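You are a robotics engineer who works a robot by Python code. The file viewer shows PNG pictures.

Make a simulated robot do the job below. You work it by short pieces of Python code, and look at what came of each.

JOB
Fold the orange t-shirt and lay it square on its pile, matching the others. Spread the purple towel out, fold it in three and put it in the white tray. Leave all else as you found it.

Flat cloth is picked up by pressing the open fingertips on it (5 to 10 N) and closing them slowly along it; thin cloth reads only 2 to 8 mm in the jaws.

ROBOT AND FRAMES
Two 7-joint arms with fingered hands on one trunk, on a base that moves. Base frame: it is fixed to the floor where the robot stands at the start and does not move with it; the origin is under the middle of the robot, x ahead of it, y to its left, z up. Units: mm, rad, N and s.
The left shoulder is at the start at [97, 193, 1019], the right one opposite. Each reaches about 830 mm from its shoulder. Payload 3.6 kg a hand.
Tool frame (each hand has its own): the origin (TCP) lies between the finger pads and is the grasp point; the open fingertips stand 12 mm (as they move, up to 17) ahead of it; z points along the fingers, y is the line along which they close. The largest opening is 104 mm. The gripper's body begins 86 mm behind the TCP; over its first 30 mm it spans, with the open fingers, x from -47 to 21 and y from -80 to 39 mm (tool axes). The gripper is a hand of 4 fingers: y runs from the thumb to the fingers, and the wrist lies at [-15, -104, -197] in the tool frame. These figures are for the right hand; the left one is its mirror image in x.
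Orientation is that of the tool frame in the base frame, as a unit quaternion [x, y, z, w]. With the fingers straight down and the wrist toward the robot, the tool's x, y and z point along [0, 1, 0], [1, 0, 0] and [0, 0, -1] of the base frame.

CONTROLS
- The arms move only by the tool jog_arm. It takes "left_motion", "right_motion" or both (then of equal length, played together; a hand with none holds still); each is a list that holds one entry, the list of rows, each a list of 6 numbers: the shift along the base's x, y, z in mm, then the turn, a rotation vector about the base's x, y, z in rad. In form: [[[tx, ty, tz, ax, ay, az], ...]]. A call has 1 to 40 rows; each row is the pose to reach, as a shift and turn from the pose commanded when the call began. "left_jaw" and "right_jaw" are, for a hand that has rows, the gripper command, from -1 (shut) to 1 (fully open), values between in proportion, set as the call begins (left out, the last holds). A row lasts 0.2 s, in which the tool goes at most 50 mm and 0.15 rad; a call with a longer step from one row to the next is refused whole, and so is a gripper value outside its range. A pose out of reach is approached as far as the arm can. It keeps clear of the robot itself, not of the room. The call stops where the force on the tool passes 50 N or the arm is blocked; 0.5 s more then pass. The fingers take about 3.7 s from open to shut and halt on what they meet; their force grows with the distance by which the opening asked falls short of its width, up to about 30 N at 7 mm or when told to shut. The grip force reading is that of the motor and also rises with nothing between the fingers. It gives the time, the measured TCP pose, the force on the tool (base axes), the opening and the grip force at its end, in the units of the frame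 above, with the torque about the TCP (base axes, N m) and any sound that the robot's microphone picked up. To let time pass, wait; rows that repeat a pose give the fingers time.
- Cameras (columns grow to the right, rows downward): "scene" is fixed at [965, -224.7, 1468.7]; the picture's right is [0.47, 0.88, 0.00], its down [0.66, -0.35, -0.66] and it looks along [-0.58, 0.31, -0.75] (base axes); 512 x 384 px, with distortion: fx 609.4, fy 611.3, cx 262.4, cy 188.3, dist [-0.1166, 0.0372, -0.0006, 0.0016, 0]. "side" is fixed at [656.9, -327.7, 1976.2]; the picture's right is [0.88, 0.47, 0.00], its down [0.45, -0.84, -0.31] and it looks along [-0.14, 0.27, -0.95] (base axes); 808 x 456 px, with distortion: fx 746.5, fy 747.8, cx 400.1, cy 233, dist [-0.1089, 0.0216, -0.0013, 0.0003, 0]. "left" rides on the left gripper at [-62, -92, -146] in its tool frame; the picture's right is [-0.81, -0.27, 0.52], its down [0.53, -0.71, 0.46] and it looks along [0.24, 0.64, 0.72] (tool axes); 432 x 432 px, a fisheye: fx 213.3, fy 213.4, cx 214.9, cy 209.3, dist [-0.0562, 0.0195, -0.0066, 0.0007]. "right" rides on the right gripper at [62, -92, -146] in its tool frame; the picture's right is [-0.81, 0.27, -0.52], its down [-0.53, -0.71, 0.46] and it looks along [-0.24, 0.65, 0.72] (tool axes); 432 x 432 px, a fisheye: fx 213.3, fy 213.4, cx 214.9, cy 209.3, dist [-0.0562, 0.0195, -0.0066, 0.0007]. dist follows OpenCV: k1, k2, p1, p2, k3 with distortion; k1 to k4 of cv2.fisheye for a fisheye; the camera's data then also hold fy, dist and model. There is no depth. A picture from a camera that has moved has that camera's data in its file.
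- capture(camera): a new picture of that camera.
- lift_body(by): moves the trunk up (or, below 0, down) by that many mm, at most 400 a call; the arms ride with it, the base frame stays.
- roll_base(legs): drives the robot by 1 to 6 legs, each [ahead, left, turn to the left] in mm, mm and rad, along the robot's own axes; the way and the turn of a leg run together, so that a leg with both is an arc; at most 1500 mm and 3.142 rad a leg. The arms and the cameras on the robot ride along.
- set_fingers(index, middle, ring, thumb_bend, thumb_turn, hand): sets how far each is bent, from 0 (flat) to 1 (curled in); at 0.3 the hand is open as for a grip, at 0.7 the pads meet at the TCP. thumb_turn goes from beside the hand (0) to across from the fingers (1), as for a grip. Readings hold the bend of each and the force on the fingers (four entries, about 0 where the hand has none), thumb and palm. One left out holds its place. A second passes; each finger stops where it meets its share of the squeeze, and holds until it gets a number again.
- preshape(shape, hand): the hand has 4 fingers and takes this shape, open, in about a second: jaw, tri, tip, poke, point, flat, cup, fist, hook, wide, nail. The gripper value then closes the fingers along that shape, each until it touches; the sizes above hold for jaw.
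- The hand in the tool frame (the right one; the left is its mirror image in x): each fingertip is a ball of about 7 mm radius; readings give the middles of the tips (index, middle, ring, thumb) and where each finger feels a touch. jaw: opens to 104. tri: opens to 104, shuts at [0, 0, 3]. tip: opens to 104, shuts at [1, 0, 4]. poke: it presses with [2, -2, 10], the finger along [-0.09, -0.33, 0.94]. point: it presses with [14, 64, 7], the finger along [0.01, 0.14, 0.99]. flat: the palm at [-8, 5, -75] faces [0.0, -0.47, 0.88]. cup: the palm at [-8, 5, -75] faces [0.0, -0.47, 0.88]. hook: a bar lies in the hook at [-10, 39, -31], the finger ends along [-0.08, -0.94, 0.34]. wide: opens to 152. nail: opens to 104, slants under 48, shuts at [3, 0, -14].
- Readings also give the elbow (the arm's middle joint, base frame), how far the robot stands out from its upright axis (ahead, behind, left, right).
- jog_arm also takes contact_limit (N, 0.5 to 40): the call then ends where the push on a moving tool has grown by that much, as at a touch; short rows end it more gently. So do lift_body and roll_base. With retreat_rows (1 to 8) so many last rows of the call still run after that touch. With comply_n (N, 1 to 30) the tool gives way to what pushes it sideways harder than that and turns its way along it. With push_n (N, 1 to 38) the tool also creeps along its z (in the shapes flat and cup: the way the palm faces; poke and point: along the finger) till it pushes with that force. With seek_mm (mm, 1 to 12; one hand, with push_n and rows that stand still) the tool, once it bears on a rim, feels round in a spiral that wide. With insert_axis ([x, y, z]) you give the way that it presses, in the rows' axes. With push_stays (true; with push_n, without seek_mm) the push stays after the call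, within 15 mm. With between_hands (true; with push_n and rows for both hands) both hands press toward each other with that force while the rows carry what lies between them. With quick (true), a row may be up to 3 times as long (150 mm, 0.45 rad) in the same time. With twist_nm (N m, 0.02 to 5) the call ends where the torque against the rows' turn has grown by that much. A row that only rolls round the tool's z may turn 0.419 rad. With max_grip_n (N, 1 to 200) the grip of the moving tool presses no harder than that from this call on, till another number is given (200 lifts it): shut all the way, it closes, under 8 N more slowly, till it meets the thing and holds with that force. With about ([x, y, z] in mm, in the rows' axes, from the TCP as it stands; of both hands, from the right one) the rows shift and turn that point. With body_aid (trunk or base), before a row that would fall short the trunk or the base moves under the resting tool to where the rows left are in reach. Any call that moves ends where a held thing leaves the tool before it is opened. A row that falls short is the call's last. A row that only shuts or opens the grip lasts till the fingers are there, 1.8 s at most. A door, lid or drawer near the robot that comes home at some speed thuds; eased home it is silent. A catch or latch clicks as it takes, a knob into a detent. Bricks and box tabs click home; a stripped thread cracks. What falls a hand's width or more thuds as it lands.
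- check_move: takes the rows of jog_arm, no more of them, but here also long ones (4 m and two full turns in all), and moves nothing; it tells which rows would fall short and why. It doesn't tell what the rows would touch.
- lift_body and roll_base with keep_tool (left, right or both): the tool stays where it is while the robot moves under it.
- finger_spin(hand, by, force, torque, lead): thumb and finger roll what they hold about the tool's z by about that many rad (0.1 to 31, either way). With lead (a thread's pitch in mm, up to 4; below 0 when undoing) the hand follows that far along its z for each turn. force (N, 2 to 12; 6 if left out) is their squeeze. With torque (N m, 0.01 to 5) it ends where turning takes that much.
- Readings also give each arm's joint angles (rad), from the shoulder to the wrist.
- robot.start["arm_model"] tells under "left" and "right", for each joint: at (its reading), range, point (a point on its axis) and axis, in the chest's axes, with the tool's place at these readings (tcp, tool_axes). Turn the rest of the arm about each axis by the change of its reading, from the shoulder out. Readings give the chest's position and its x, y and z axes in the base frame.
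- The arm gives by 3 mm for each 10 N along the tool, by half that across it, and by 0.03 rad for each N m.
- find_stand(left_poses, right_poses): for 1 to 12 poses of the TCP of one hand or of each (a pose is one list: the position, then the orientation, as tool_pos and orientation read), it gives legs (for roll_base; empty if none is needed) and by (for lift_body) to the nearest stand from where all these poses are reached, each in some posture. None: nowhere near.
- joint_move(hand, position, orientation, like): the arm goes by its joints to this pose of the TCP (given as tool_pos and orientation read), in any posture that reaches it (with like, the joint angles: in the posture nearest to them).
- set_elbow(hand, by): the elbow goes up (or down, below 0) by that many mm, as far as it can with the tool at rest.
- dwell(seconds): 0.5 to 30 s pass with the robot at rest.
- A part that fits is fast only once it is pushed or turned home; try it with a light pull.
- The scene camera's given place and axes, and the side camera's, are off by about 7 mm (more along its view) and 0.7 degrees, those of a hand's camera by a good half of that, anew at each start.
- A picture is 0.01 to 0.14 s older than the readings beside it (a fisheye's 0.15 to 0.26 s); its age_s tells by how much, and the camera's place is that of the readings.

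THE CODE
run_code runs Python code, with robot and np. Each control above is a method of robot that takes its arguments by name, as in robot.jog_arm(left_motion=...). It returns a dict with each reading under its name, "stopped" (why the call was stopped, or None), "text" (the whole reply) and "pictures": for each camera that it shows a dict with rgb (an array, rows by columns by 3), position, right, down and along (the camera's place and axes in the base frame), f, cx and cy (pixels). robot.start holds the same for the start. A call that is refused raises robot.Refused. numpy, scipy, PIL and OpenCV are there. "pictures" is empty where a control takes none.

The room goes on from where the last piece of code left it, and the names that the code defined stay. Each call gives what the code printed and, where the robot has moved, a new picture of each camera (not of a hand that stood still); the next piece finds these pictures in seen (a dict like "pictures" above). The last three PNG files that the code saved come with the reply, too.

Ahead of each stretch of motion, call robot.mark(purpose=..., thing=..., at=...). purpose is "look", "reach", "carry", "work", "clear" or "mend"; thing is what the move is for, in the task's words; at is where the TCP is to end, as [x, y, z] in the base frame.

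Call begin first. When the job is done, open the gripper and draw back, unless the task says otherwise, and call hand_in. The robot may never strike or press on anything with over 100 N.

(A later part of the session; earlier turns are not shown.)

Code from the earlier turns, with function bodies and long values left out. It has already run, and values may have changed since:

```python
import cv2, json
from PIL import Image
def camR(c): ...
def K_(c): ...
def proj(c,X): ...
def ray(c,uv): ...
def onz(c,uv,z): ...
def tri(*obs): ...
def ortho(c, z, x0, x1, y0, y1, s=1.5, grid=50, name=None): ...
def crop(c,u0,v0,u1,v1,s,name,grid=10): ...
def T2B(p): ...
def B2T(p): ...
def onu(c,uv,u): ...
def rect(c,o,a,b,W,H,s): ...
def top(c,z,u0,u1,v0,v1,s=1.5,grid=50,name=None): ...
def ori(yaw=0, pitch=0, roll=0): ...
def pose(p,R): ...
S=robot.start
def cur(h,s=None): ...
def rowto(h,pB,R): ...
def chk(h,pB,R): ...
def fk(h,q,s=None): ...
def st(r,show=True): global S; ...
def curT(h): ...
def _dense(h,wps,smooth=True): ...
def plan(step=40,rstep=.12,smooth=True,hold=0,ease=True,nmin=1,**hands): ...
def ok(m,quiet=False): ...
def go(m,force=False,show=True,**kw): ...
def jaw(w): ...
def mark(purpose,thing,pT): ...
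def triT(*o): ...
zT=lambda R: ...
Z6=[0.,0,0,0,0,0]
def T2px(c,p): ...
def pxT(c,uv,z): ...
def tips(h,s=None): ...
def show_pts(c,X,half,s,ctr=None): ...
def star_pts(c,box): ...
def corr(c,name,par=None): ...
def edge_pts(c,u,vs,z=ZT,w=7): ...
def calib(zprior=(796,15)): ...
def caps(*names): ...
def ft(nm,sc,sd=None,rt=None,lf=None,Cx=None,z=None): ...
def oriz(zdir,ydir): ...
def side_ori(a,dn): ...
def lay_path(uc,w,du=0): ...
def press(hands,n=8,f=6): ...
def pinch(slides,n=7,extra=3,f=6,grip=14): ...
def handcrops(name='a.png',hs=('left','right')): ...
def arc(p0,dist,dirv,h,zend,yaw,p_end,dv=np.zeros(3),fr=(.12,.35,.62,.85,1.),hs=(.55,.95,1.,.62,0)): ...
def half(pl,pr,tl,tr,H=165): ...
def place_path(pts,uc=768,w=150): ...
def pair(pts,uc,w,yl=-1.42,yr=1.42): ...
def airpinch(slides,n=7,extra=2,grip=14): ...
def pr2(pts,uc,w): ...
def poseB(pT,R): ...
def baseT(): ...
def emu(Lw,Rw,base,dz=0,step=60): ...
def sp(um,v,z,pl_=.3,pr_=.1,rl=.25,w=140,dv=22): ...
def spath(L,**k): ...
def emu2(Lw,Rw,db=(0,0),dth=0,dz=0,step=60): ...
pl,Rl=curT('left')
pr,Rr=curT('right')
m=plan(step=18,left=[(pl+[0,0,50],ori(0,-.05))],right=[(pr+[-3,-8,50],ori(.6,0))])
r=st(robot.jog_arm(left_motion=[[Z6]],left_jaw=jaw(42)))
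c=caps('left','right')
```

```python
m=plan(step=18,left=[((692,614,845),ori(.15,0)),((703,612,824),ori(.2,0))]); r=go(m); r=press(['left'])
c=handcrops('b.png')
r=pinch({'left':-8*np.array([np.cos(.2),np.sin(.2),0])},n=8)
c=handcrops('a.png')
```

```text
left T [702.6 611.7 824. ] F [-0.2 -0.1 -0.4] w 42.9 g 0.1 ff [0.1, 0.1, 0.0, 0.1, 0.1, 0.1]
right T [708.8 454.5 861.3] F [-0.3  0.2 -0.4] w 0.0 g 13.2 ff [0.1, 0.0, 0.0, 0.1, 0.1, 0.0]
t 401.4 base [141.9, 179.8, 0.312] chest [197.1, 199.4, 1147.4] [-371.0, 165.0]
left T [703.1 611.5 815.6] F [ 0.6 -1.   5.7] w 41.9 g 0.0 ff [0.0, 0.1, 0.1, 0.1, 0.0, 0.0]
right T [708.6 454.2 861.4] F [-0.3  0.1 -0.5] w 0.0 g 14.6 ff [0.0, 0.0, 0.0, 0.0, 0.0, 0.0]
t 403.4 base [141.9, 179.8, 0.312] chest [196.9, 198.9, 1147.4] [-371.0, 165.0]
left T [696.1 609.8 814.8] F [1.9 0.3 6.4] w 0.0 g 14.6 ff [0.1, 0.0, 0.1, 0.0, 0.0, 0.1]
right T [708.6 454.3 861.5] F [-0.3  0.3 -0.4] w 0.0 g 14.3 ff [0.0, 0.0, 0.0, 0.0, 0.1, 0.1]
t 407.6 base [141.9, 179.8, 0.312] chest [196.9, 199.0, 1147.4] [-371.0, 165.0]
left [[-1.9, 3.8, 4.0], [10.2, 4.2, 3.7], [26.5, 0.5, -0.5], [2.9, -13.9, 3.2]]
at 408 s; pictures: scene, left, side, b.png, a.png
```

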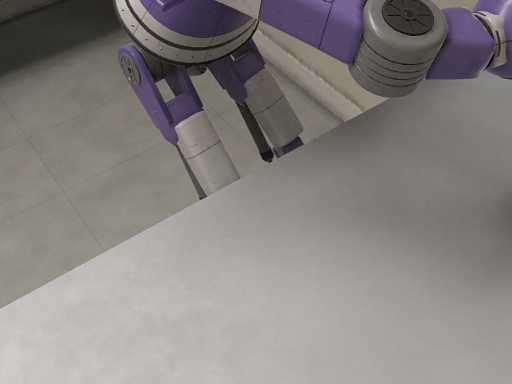

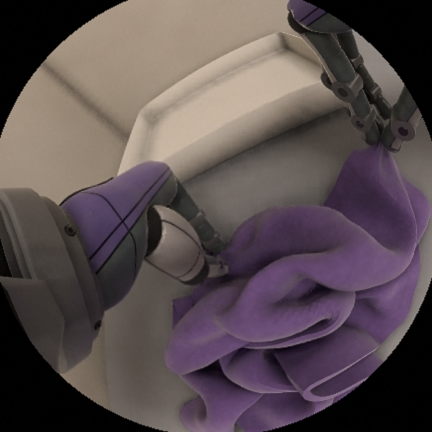

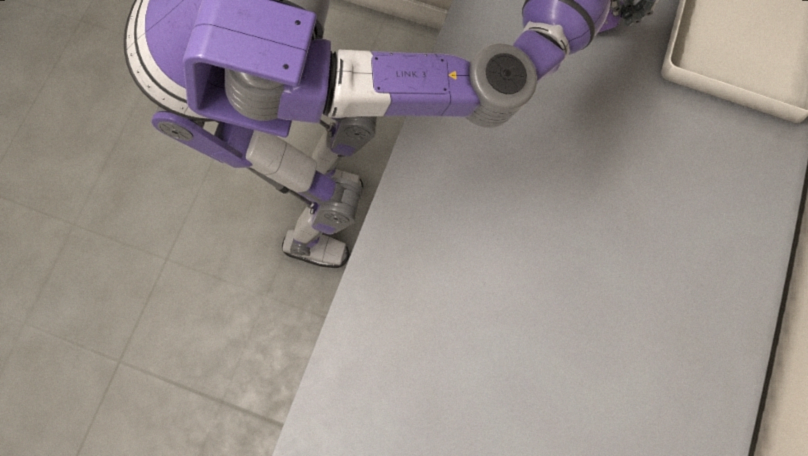

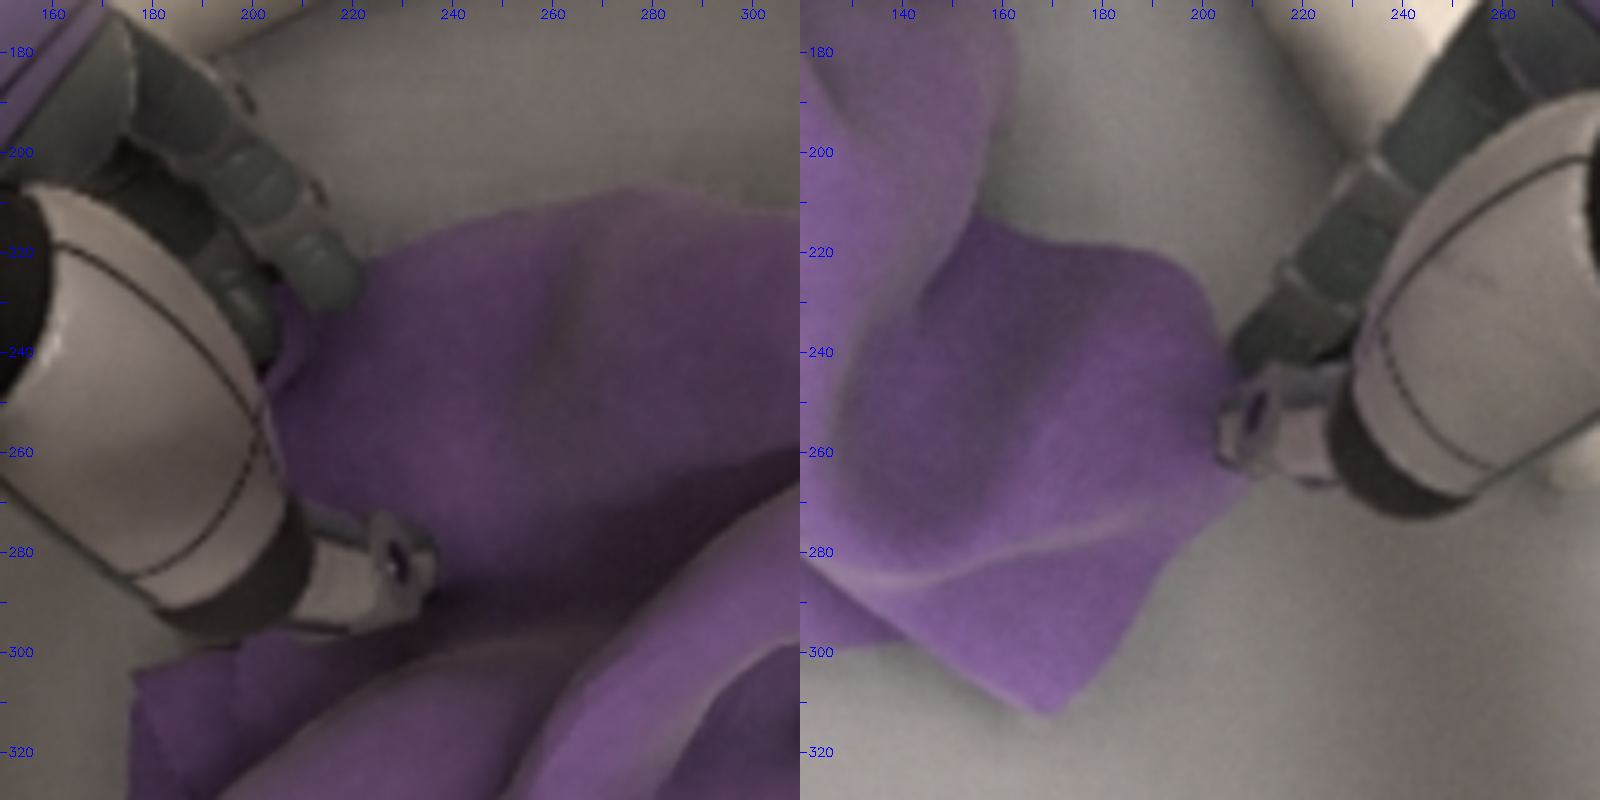

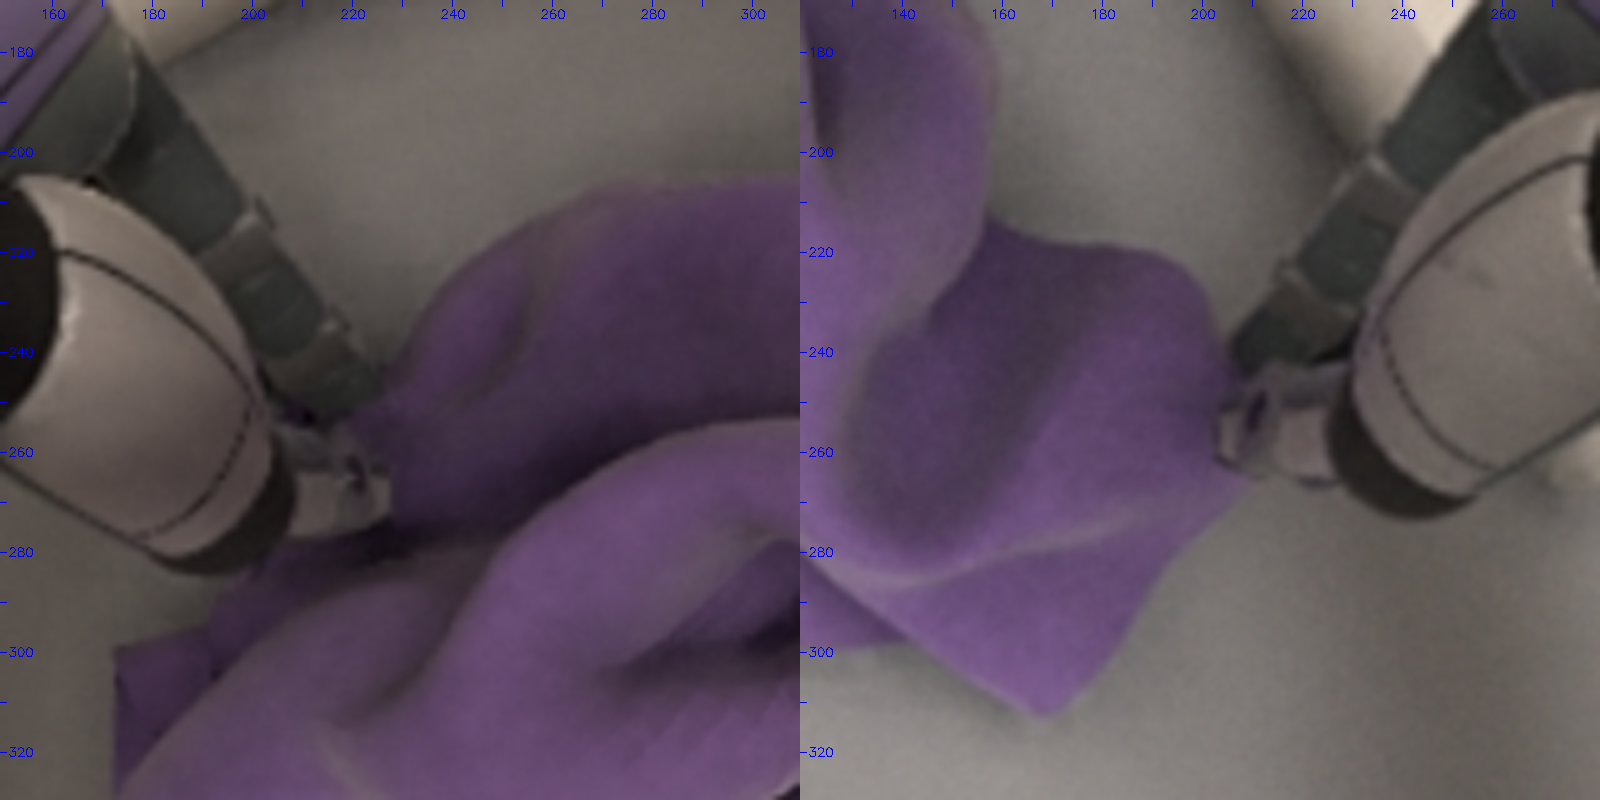

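```python
import inspect
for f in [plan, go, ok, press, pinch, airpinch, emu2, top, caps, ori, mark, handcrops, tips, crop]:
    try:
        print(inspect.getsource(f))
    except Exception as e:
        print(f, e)
print(curT('left'), curT('right'), baseT())
caps('side','scene','left','right')
top('side',805,350,1150,-450,800,1.0,100,'top.png')
handcrops('hands.png')
```

```text
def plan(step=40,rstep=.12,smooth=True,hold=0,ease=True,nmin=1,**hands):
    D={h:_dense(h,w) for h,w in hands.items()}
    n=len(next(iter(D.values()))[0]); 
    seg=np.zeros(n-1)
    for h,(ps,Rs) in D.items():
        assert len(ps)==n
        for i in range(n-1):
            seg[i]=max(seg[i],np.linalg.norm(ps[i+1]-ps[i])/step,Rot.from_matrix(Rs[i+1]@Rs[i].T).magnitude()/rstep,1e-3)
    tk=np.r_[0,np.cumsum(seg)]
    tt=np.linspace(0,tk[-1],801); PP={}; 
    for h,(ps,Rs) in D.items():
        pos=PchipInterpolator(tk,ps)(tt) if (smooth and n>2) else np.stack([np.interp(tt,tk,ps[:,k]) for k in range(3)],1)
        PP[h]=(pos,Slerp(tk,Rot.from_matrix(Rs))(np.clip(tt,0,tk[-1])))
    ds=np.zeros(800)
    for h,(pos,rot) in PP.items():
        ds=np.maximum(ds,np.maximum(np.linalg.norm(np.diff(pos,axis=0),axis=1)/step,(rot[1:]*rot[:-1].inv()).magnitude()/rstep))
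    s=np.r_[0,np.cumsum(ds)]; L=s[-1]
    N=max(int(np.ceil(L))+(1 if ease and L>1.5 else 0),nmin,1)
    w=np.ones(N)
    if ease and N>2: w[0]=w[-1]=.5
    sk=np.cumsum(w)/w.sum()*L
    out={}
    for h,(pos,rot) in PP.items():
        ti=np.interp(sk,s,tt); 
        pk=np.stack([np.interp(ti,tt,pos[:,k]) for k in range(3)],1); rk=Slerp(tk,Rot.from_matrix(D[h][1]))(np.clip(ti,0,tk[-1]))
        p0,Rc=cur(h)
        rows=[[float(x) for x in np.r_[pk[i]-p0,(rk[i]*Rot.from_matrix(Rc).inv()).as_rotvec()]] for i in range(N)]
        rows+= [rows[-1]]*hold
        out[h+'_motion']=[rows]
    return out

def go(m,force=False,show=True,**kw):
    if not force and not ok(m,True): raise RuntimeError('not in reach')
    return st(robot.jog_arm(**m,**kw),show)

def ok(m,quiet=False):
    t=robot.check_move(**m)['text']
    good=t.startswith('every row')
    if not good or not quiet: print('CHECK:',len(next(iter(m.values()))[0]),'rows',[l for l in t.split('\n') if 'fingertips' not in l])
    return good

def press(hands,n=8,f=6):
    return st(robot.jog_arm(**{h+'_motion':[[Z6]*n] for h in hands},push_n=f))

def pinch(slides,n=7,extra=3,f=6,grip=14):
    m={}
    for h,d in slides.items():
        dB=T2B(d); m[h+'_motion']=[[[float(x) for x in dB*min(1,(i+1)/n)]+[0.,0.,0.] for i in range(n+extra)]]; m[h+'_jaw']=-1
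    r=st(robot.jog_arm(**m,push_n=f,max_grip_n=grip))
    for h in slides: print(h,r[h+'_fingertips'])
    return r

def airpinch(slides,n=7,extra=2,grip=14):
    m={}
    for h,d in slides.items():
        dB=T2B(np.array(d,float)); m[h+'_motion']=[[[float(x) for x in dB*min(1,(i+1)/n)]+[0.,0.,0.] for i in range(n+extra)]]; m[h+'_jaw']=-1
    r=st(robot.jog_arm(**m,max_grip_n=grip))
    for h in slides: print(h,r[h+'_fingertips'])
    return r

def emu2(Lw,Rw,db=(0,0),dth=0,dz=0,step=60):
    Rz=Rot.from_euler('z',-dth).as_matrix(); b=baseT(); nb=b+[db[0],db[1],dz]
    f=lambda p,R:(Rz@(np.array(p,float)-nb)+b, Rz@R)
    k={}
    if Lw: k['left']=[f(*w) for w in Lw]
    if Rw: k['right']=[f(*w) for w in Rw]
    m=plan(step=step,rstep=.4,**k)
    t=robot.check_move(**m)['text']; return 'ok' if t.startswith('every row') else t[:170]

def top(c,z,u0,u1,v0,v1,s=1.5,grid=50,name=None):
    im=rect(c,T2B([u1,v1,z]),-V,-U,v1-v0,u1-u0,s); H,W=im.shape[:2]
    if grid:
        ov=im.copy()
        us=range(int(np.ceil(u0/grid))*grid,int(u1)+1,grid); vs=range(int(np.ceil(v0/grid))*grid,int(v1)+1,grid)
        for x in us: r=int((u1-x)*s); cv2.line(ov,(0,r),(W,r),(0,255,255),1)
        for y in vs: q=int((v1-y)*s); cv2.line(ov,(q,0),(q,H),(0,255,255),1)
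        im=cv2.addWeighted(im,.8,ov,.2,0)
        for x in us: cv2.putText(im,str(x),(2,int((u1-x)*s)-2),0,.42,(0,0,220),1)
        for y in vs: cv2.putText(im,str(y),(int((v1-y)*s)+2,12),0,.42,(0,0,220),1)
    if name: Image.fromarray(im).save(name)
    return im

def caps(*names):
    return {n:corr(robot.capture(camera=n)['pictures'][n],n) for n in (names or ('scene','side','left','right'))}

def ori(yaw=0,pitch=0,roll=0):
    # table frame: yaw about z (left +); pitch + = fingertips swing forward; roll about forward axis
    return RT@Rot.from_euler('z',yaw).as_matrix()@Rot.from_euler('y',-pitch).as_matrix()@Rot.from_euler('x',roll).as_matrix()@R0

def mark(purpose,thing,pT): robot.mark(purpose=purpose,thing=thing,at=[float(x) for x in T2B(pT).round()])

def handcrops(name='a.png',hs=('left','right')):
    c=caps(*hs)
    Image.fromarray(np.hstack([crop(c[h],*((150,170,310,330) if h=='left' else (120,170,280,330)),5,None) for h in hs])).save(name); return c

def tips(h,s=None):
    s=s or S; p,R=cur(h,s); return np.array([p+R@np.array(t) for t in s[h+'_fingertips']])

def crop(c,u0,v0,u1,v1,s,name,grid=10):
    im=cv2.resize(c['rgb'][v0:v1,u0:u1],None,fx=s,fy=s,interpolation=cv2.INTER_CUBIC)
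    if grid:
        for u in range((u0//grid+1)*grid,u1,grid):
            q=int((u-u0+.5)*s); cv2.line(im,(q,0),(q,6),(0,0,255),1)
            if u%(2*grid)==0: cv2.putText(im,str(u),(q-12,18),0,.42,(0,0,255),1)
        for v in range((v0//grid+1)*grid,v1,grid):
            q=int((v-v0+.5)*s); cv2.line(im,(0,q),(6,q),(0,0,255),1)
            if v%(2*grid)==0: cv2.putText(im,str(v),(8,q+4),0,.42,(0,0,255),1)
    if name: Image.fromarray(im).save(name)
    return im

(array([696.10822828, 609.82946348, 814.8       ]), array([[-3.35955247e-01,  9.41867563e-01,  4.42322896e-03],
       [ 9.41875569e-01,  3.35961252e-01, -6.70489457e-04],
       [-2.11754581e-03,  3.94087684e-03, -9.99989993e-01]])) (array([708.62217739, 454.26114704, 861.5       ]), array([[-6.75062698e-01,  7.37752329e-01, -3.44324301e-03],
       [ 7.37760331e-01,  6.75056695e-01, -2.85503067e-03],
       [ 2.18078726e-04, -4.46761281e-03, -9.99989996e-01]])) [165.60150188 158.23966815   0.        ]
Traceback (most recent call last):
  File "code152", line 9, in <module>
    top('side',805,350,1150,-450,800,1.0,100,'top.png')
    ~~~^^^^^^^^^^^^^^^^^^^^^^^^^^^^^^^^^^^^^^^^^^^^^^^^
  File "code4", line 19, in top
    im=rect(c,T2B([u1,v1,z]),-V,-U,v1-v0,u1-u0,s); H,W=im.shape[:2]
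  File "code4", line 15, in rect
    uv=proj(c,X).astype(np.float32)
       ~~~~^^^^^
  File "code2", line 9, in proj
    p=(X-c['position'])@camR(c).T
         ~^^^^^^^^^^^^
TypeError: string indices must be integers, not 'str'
at 408 s; pictures: none, as the robot has not moved
```

```python
c=caps('side','scene','left','right')
top(c['side'],805,350,1150,-450,800,1.0,100,'top.png')
Image.fromarray(np.hstack([cv2.resize(c[h]['rgb'],None,fx=2,fy=2,interpolation=cv2.INTER_CUBIC) for h in ('left','right')])).save('hands.png')
Image.fromarray(cv2.resize(c['side']['rgb'],None,fx=1.8,fy=1.8,interpolation=cv2.INTER_CUBIC)).save('side.png')
print(S['text'])
```

```text
time: 407.6
left_tool_pos: [604.2, 701.0, 814.8]
left_orientation: [0.576, 0.817, 0.001, 0.002]
left_force: [1.8, 0.6, 6.4]
left_mean force: [1.85, 0.5, 5.96]
left_moment: [0.02, 0.04, -0.01]
left_gripper_width: 0.0
left_gripper_force: 14.6
left_shape: jaw
left_bend: [0.69, 0.71, 0.72, 0.69, 1.0]
left_finger forces: [0.1, 0.0, 0.1, 0.0, 0.0, 0.1]
left_fingertips: [[-1.9, 3.8, 4.0], [10.2, 4.2, 3.7], [26.5, 0.5, -0.5], [2.9, -13.9, 3.2]]
left_joint angles: [1.81, 1.119, -1.574, 1.552, 1.026, -0.757, 0.71]
left_elbow: [222.0, 691.0, 1091.0]
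right_tool_pos: [638.3, 548.7, 861.5]
right_orientation: [0.403, 0.915, -0.002, -0.001]
right_force: [-0.3, 0.3, -0.4]
right_mean force: [-0.39, 0.14, -0.45]
right_moment: [-0.02, -0.04, -0.03]
right_gripper_width: 0.0
right_gripper_force: 14.3
right_shape: jaw
right_bend: [0.69, 0.7, 0.72, 0.68, 1.0]
right_finger forces: [0.0, 0.0, 0.0, 0.0, 0.1, 0.1]
right_fingertips: [[1.6, 4.7, 4.8], [-11.1, 4.1, 3.9], [-27.2, 0.1, -0.2], [0.3, -10.6, 3.4]]
right_joint angles: [1.874, -0.143, -1.503, 1.087, 0.833, -1.121, 0.909]
right_elbow: [533.0, 181.0, 1071.0]
left joints allow a turn about the tool's z of: [1.396, -2.269]
trunk travel left (down, up): [-371.0, 165.0]
robot x, y, heading: [141.9, 179.8, 0.312]
stands out: [640.0, 270.0, 520.0, 260.0]
chest position: [196.9, 199.0, 1147.4]
chest axes: [[0.8222, 0.2617, -0.5054], [-0.3032, 0.9529, 0.0002], [0.4816, 0.153, 0.8629]]
stops so far: 1
at 408 s; pictures: top.png, hands.png, side.png
```

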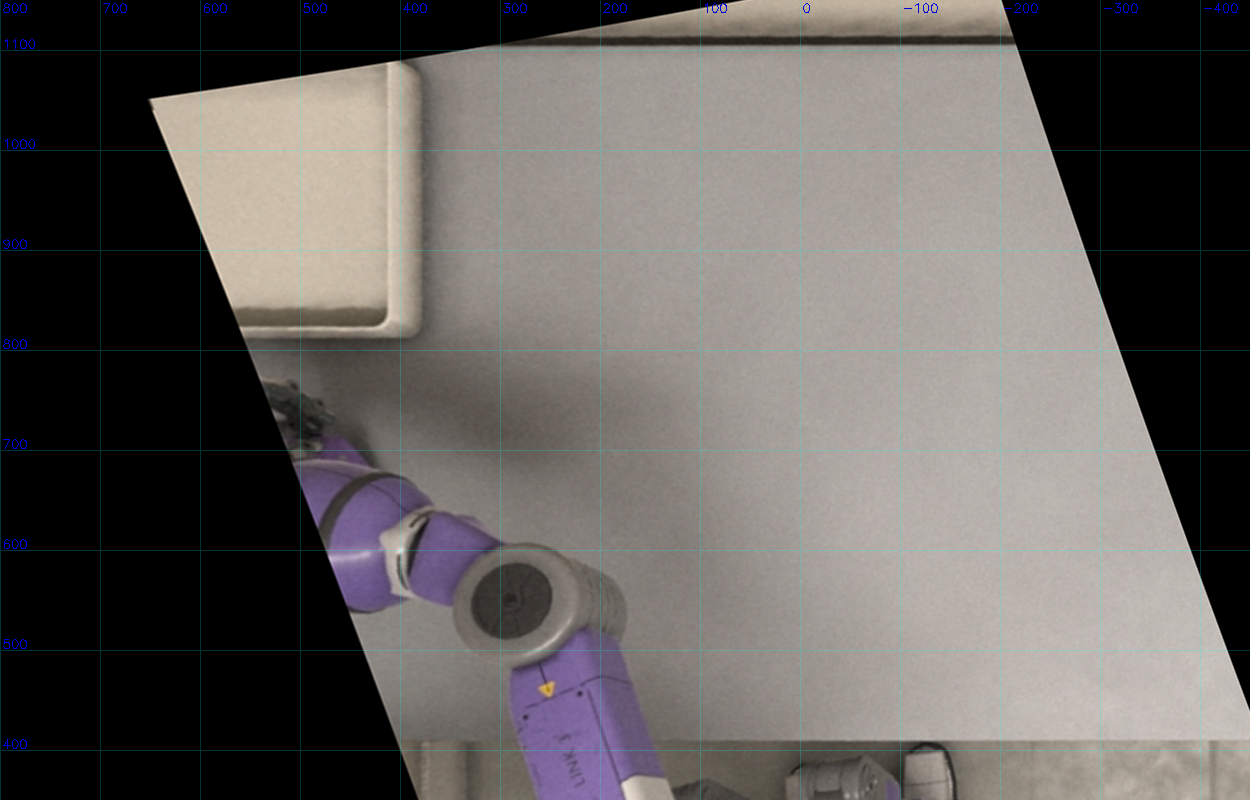

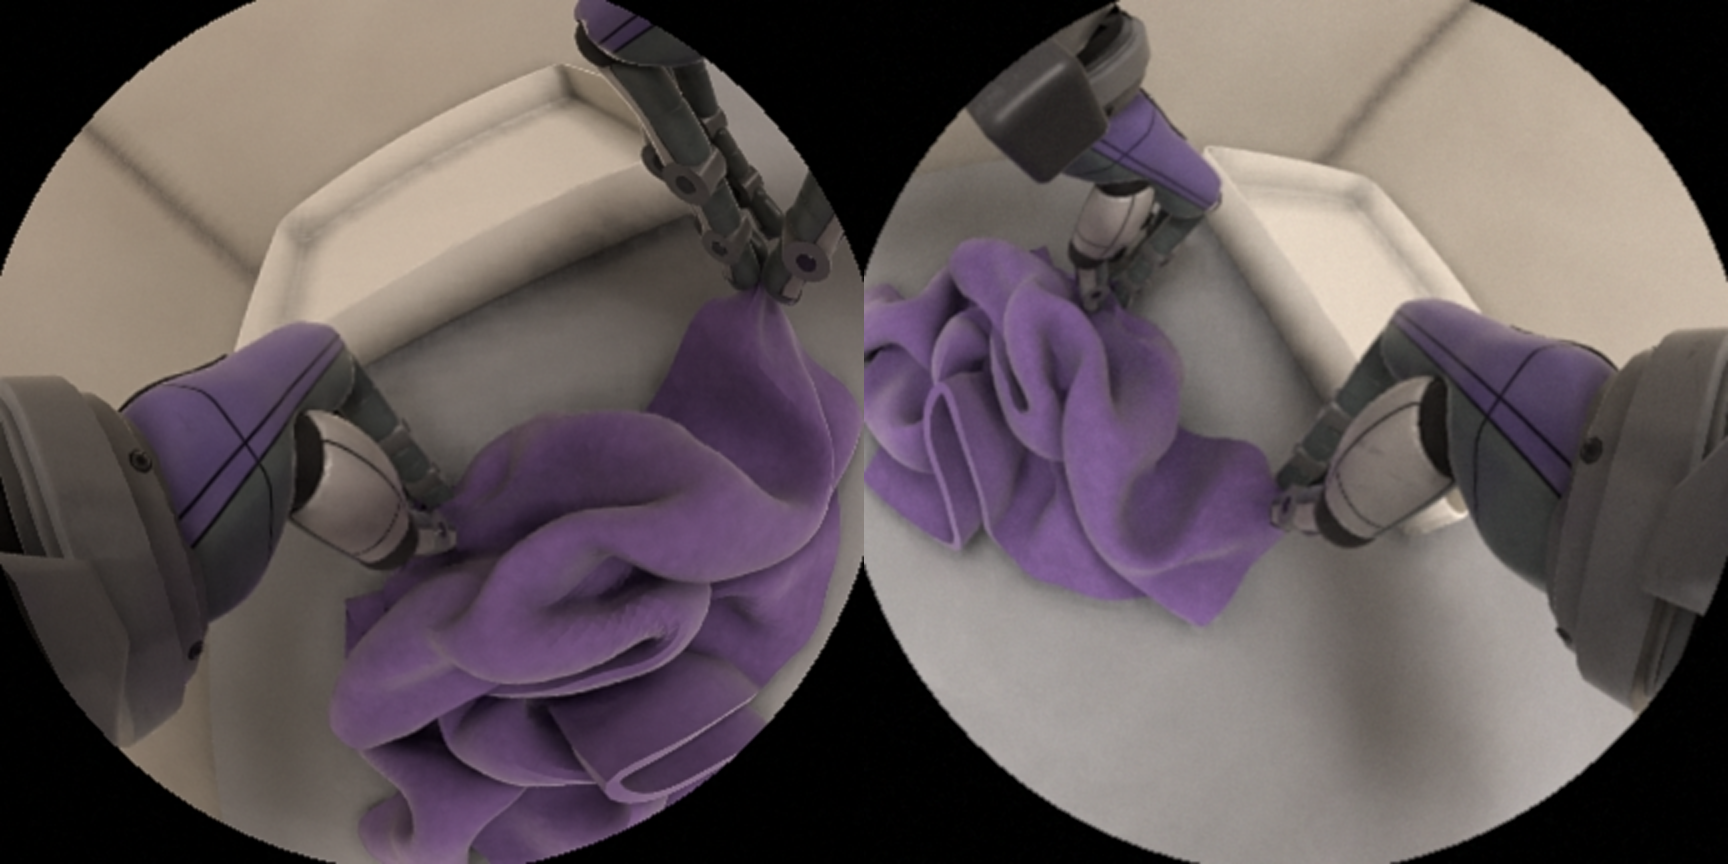

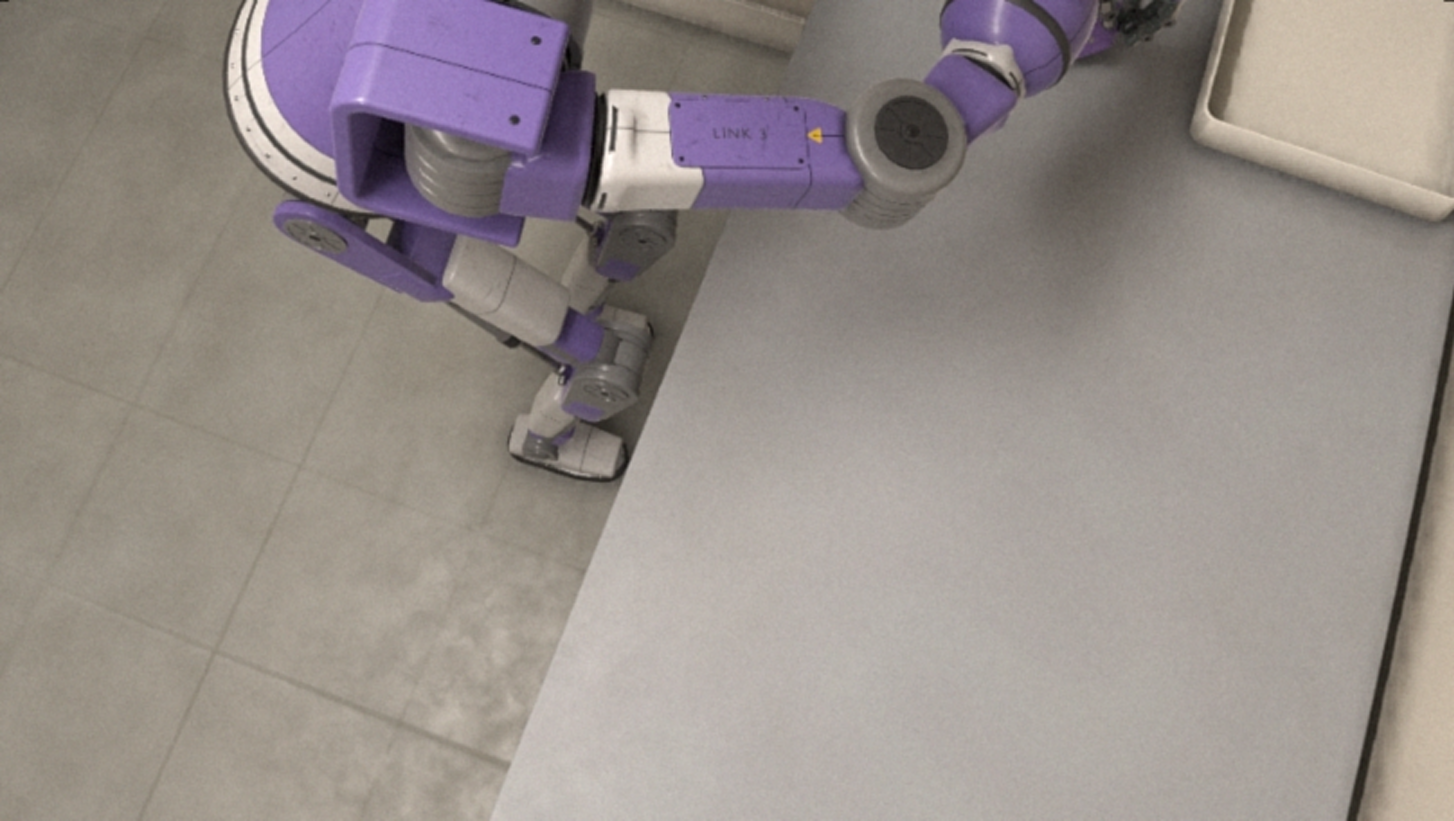

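```python
m=plan(step=30,left=[([694,606,870],ori(.2,.03)),([680,545,1030],ori(.15,.22))],right=[([704,445,890],ori(.55,.03)),([690,350,1030],ori(.2,.22))])
ok(m)
mark('work','purple towel',[685,450,1030])
r=go(m)
print(r['left_fingertips'],r['right_fingertips'],r['stands out'],r['left_elbow'])
c=caps('side','scene','left','right')
Image.fromarray(np.hstack([cv2.resize(c[h]['rgb'],None,fx=2,fy=2,interpolation=cv2.INTER_CUBIC) for h in ('left','right')])).save('hands.png')
```

```text
CHECK: 10 rows ['every row is in reach']
left T [ 678.8  544.8 1026.5] F [ 0.2  0.2 -0.7] w 0.0 g 13.7 ff [0.0, 0.0, 0.1, 0.0, 0.0, 0.0]
right T [ 690.3  350.4 1030.3] F [-0.5  0.1 -0.5] w 0.0 g 14.3 ff [0.0, 0.0, 0.0, 0.0, 0.0, 0.0]
t 410.1 base [141.9, 179.8, 0.312] chest [197.0, 199.5, 1147.9] [-371.0, 165.0]
[[-1.9, 3.8, 4.0], [11.0, 5.0, 4.0], [26.5, 0.5, -0.5], [2.2, -11.7, 2.8]] [[1.6, 4.7, 4.8], [-12.3, 2.8, 5.0], [-27.2, 0.1, -0.2], [-1.2, -11.2, 3.2]] [610.0, 270.0, 550.0, 260.0] [185.0, 700.0, 1145.0]
at 410 s; pictures: scene, right, left, side, hands.png
```

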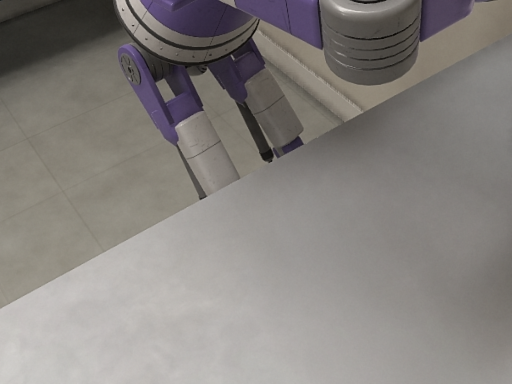

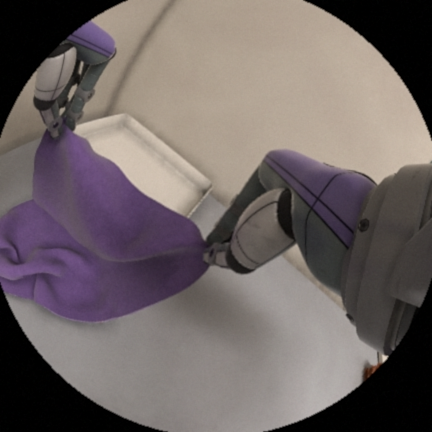

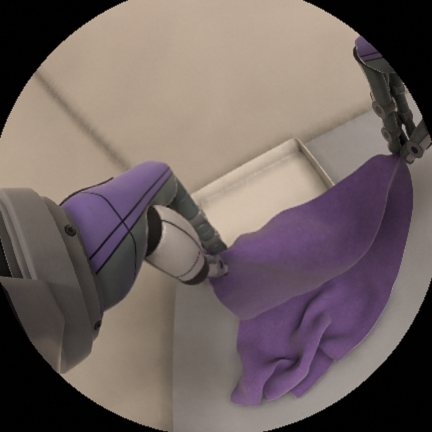

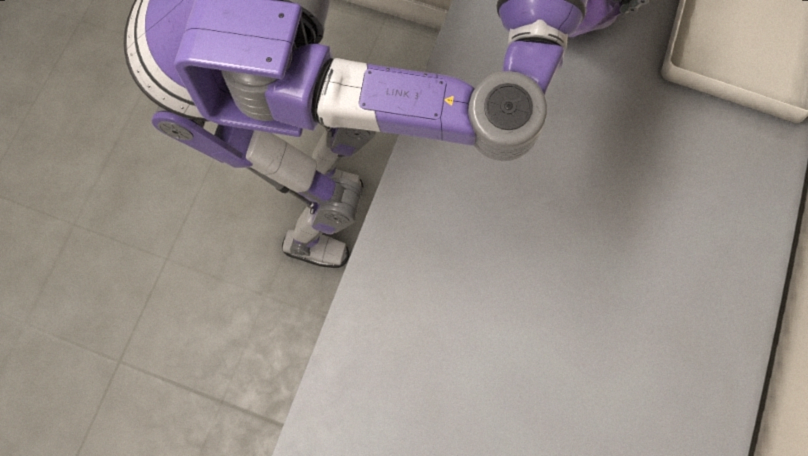

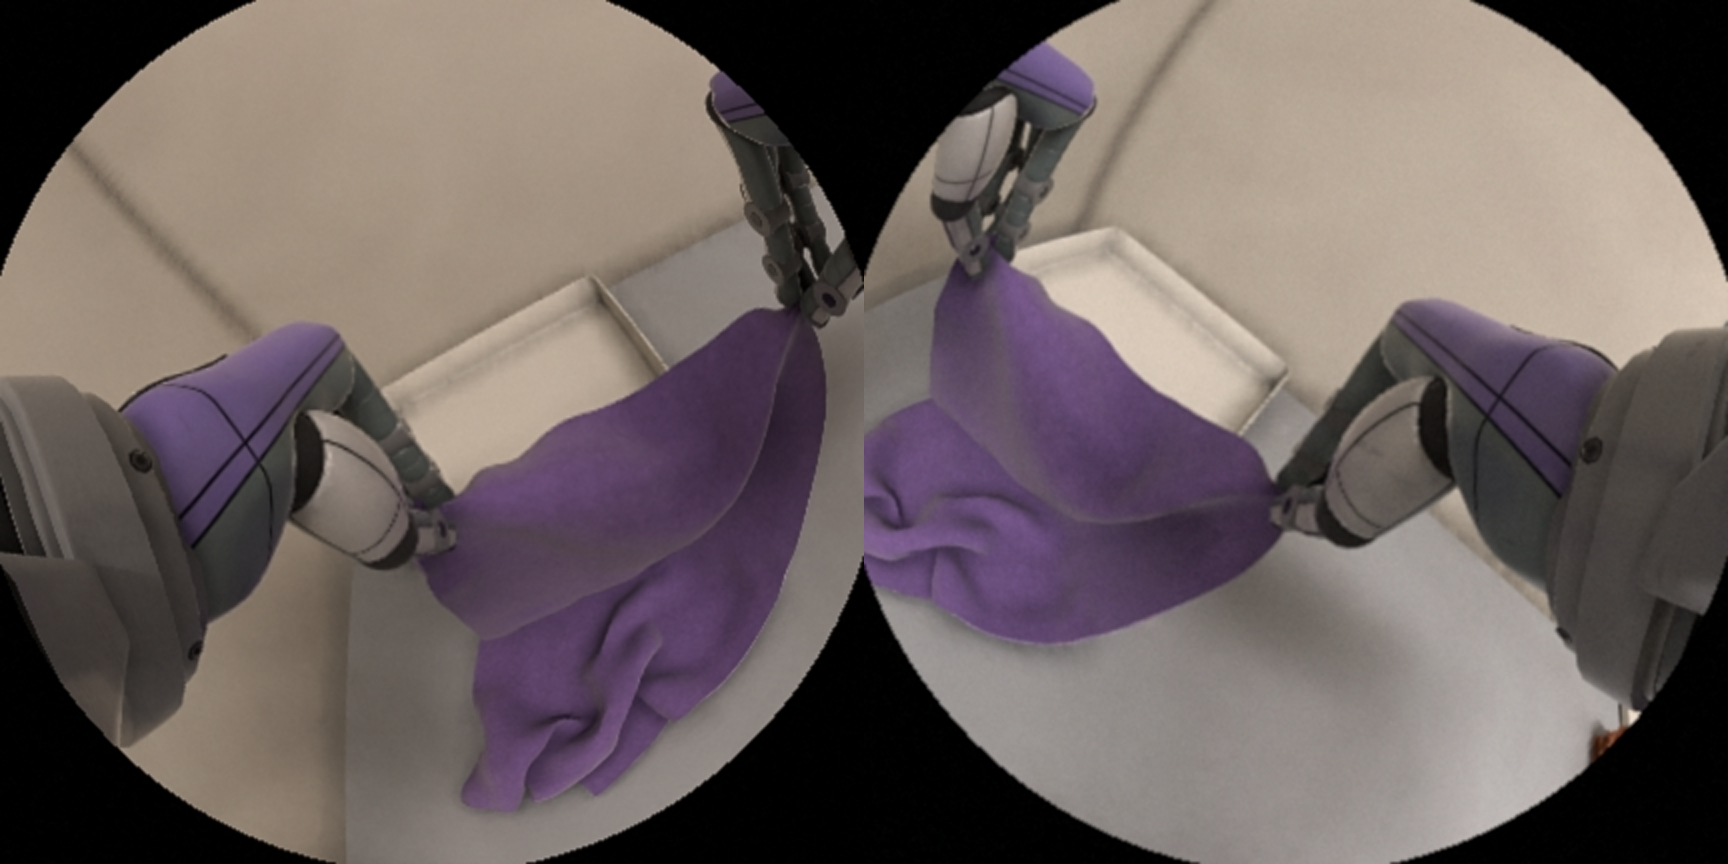

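```python
crop(c['left'],190,130,432,420,4,'a.png'); crop(c['right'],0,100,240,340,4,'b.png')
print(triT((c['left'],(245,319)),(c['right'],(34,200))))
```

```text
(array([679.6, 618.6, 826. ]), [0.0, 0.0])
at 410 s; pictures: a.png, b.png
```

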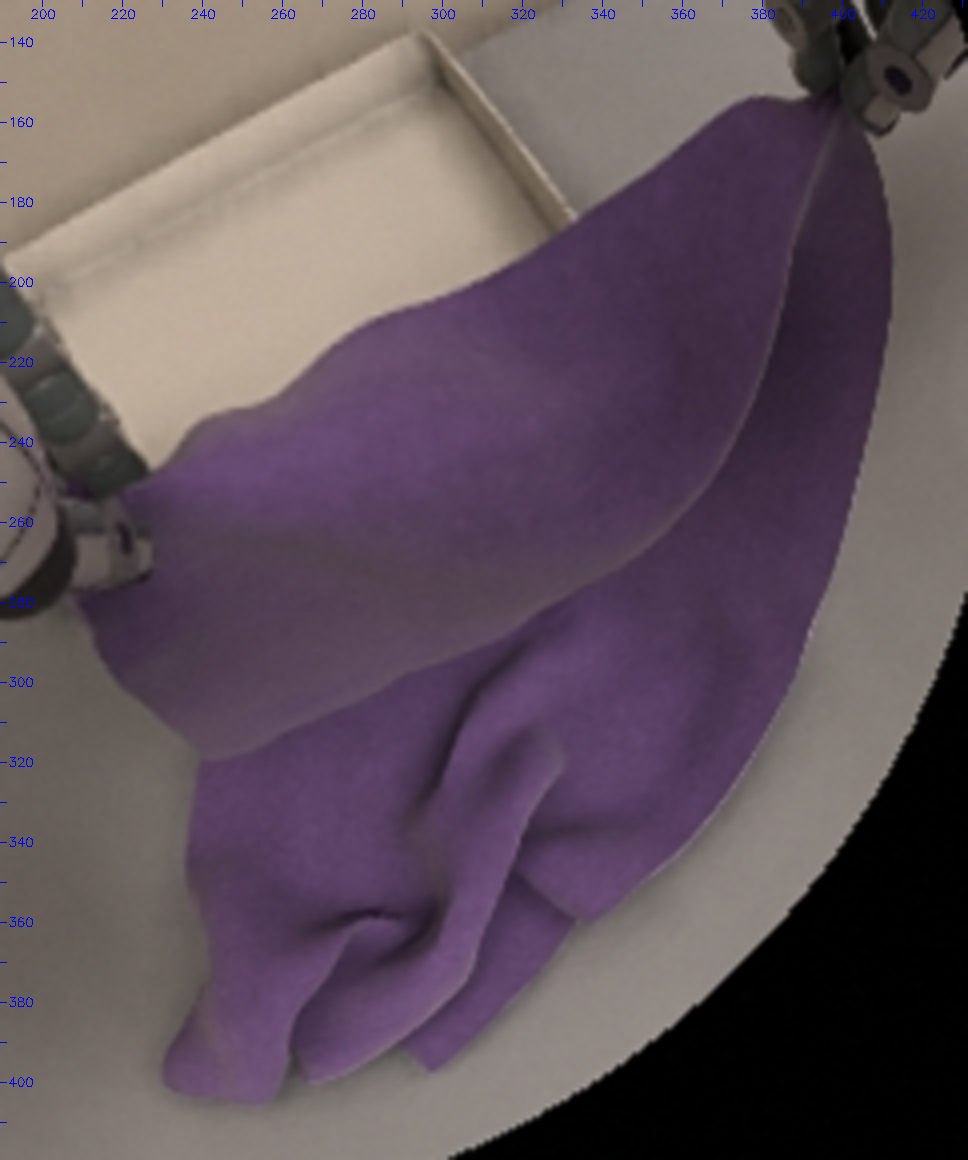

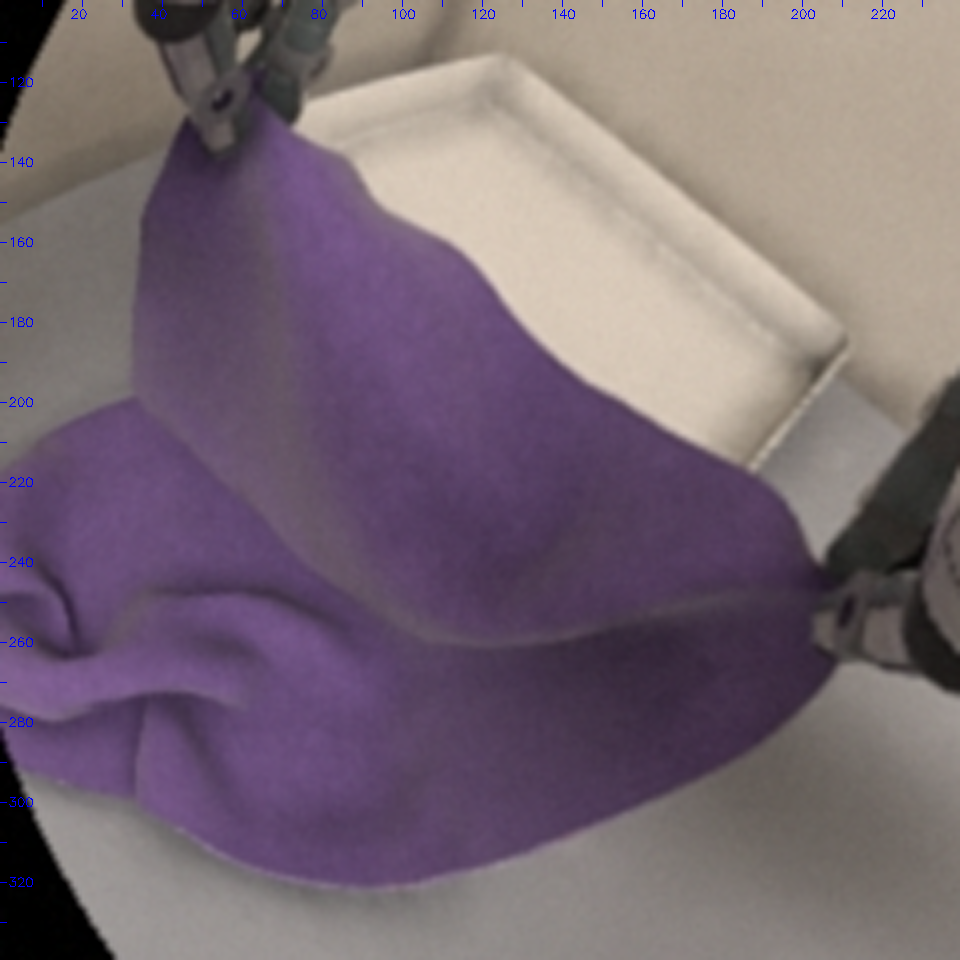

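```python
Lp=np.array([(222,252),(232,245),(240,234),(258,230),(270,219),(282,209),(300,203),(320,194),(340,180),(360,166),(374,155),(385,154),(398,153)],float)
Rp=np.array([(65,122),(75,135),(86,139),(93,150),(112,161),(122,172),(132,185),(145,196),(165,208),(186,217),(196,226),(205,245)],float)
for a,b in [((240,234),(86,139)),((258,230),(95,151)),((282,209),(114,163)),((320,194),(143,195)),((374,155),(194,223))]:
    print(a,b,triT((c['left'],a),(c['right'],b)))
for p in [(232,400),(298,397),(336,360),(258,403)]: print(p,pxT(c['left'],p,805))
print(pxT(c['right'],(34,299),805))
```

```text
(240, 234) (86, 139) (array([ 706.9,  530.6, 1004.1]), [0.6, 0.6])
(258, 230) (95, 151) (array([709.7, 513.6, 996.6]), [1.5, 1.5])
(282, 209) (114, 163) (array([ 713.4,  482.7, 1002.4]), [0.4, 0.4])
(320, 194) (143, 195) (array([727.7, 438.7, 982. ]), [0.4, 0.4])
(374, 155) (194, 223) (array([ 704.8,  375.5, 1019.3]), [0.6, 0.6])
(232, 400) [527.7 665.6 805. ]
(298, 397) [519.6 551.9 805. ]
(336, 360) [566.  486.3 805. ]
(258, 403) [518.8 618.2 805. ]
[568.1 488.1 805. ]
at 410 s; pictures: none, as the robot has not moved
```

```python
b=baseT(); th=.172
def rel(a,l,z,th=th,b=b): return [b[0]+a*np.cos(th)-l*np.sin(th), b[1]+a*np.sin(th)+l*np.cos(th), z]
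for z,p,a in [(1290,.5,520),(1310,.55,520),(1330,.65,520)]:
    m=plan(step=40,left=[(rel(545,215,1160),ori(th,.35)),(rel(a,116,z),ori(th,p))],right=[(rel(535,-5,1160),ori(th,.35)),(rel(a,-116,z),ori(th,p))])
    print(z,p,ok(m))
```

```text
CHECK: 10 rows ['every row is in reach']
1290 0.5 True
CHECK: 10 rows ['every row is in reach']
1310 0.55 True
CHECK: 11 rows ['every row is in reach']
1330 0.65 True
at 411 s; pictures: scene, side
```

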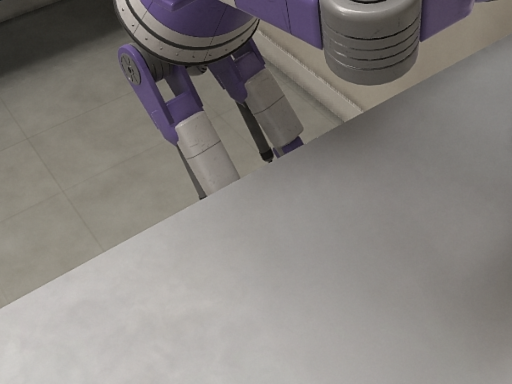

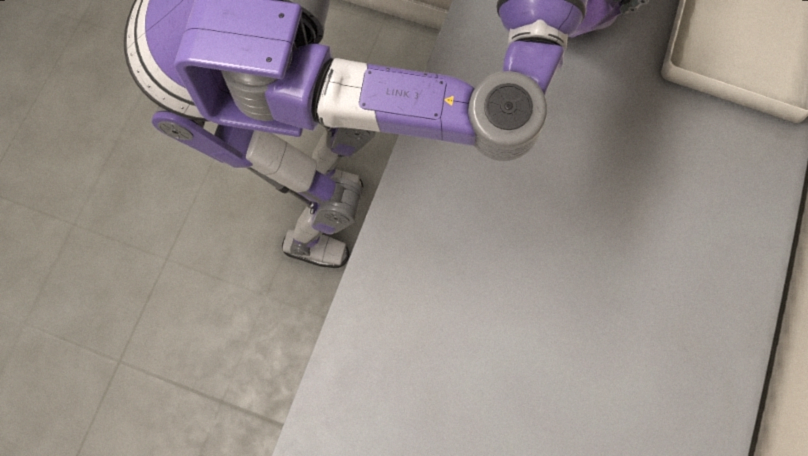

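```python
m=plan(step=40,left=[(rel(545,215,1160),ori(th,.35)),(rel(520,116,1300),ori(th,.52))],right=[(rel(535,-5,1160),ori(th,.35)),(rel(520,-116,1300),ori(th,.52))])
mark('work','purple towel',rel(520,0,1300))
r=go(m)
print(r['left_fingertips'],r['right_fingertips'],r['stands out'],r['left_elbow'])
c=caps('side','scene','left','right')
Image.fromarray(np.hstack([cv2.resize(c[h]['rgb'],None,fx=2,fy=2,interpolation=cv2.INTER_CUBIC) for h in ('left','right')])).save('hands.png')
```

```text
left T [ 657.6  361.6 1300.2] F [ 0.3 -1.8 -0.7] w 0.0 g 14.1 ff [0.1, 0.0, 0.0, 0.1, 0.1, 0.1]
right T [ 697.6  133.3 1300.1] F [-0.8  2.  -0.4] w 0.0 g 14.2 ff [0.0, 0.1, 0.0, 0.0, 0.1, 0.0]
t 413.4 base [141.9, 179.8, 0.313] chest [196.9, 199.5, 1147.9] [-371.0, 165.0]
[[-2.1, 5.1, 3.6], [11.6, 5.0, 3.8], [26.5, 0.5, -0.5], [3.2, -11.1, 3.4]] [[1.6, 4.7, 4.8], [-11.9, 3.8, 4.7], [-27.2, 0.1, -0.2], [-1.2, -11.2, 3.2]] [550.0, 270.0, 450.0, 440.0] [300.0, 629.0, 1276.0]
at 414 s; pictures: scene, right, left, side, hands.png
```

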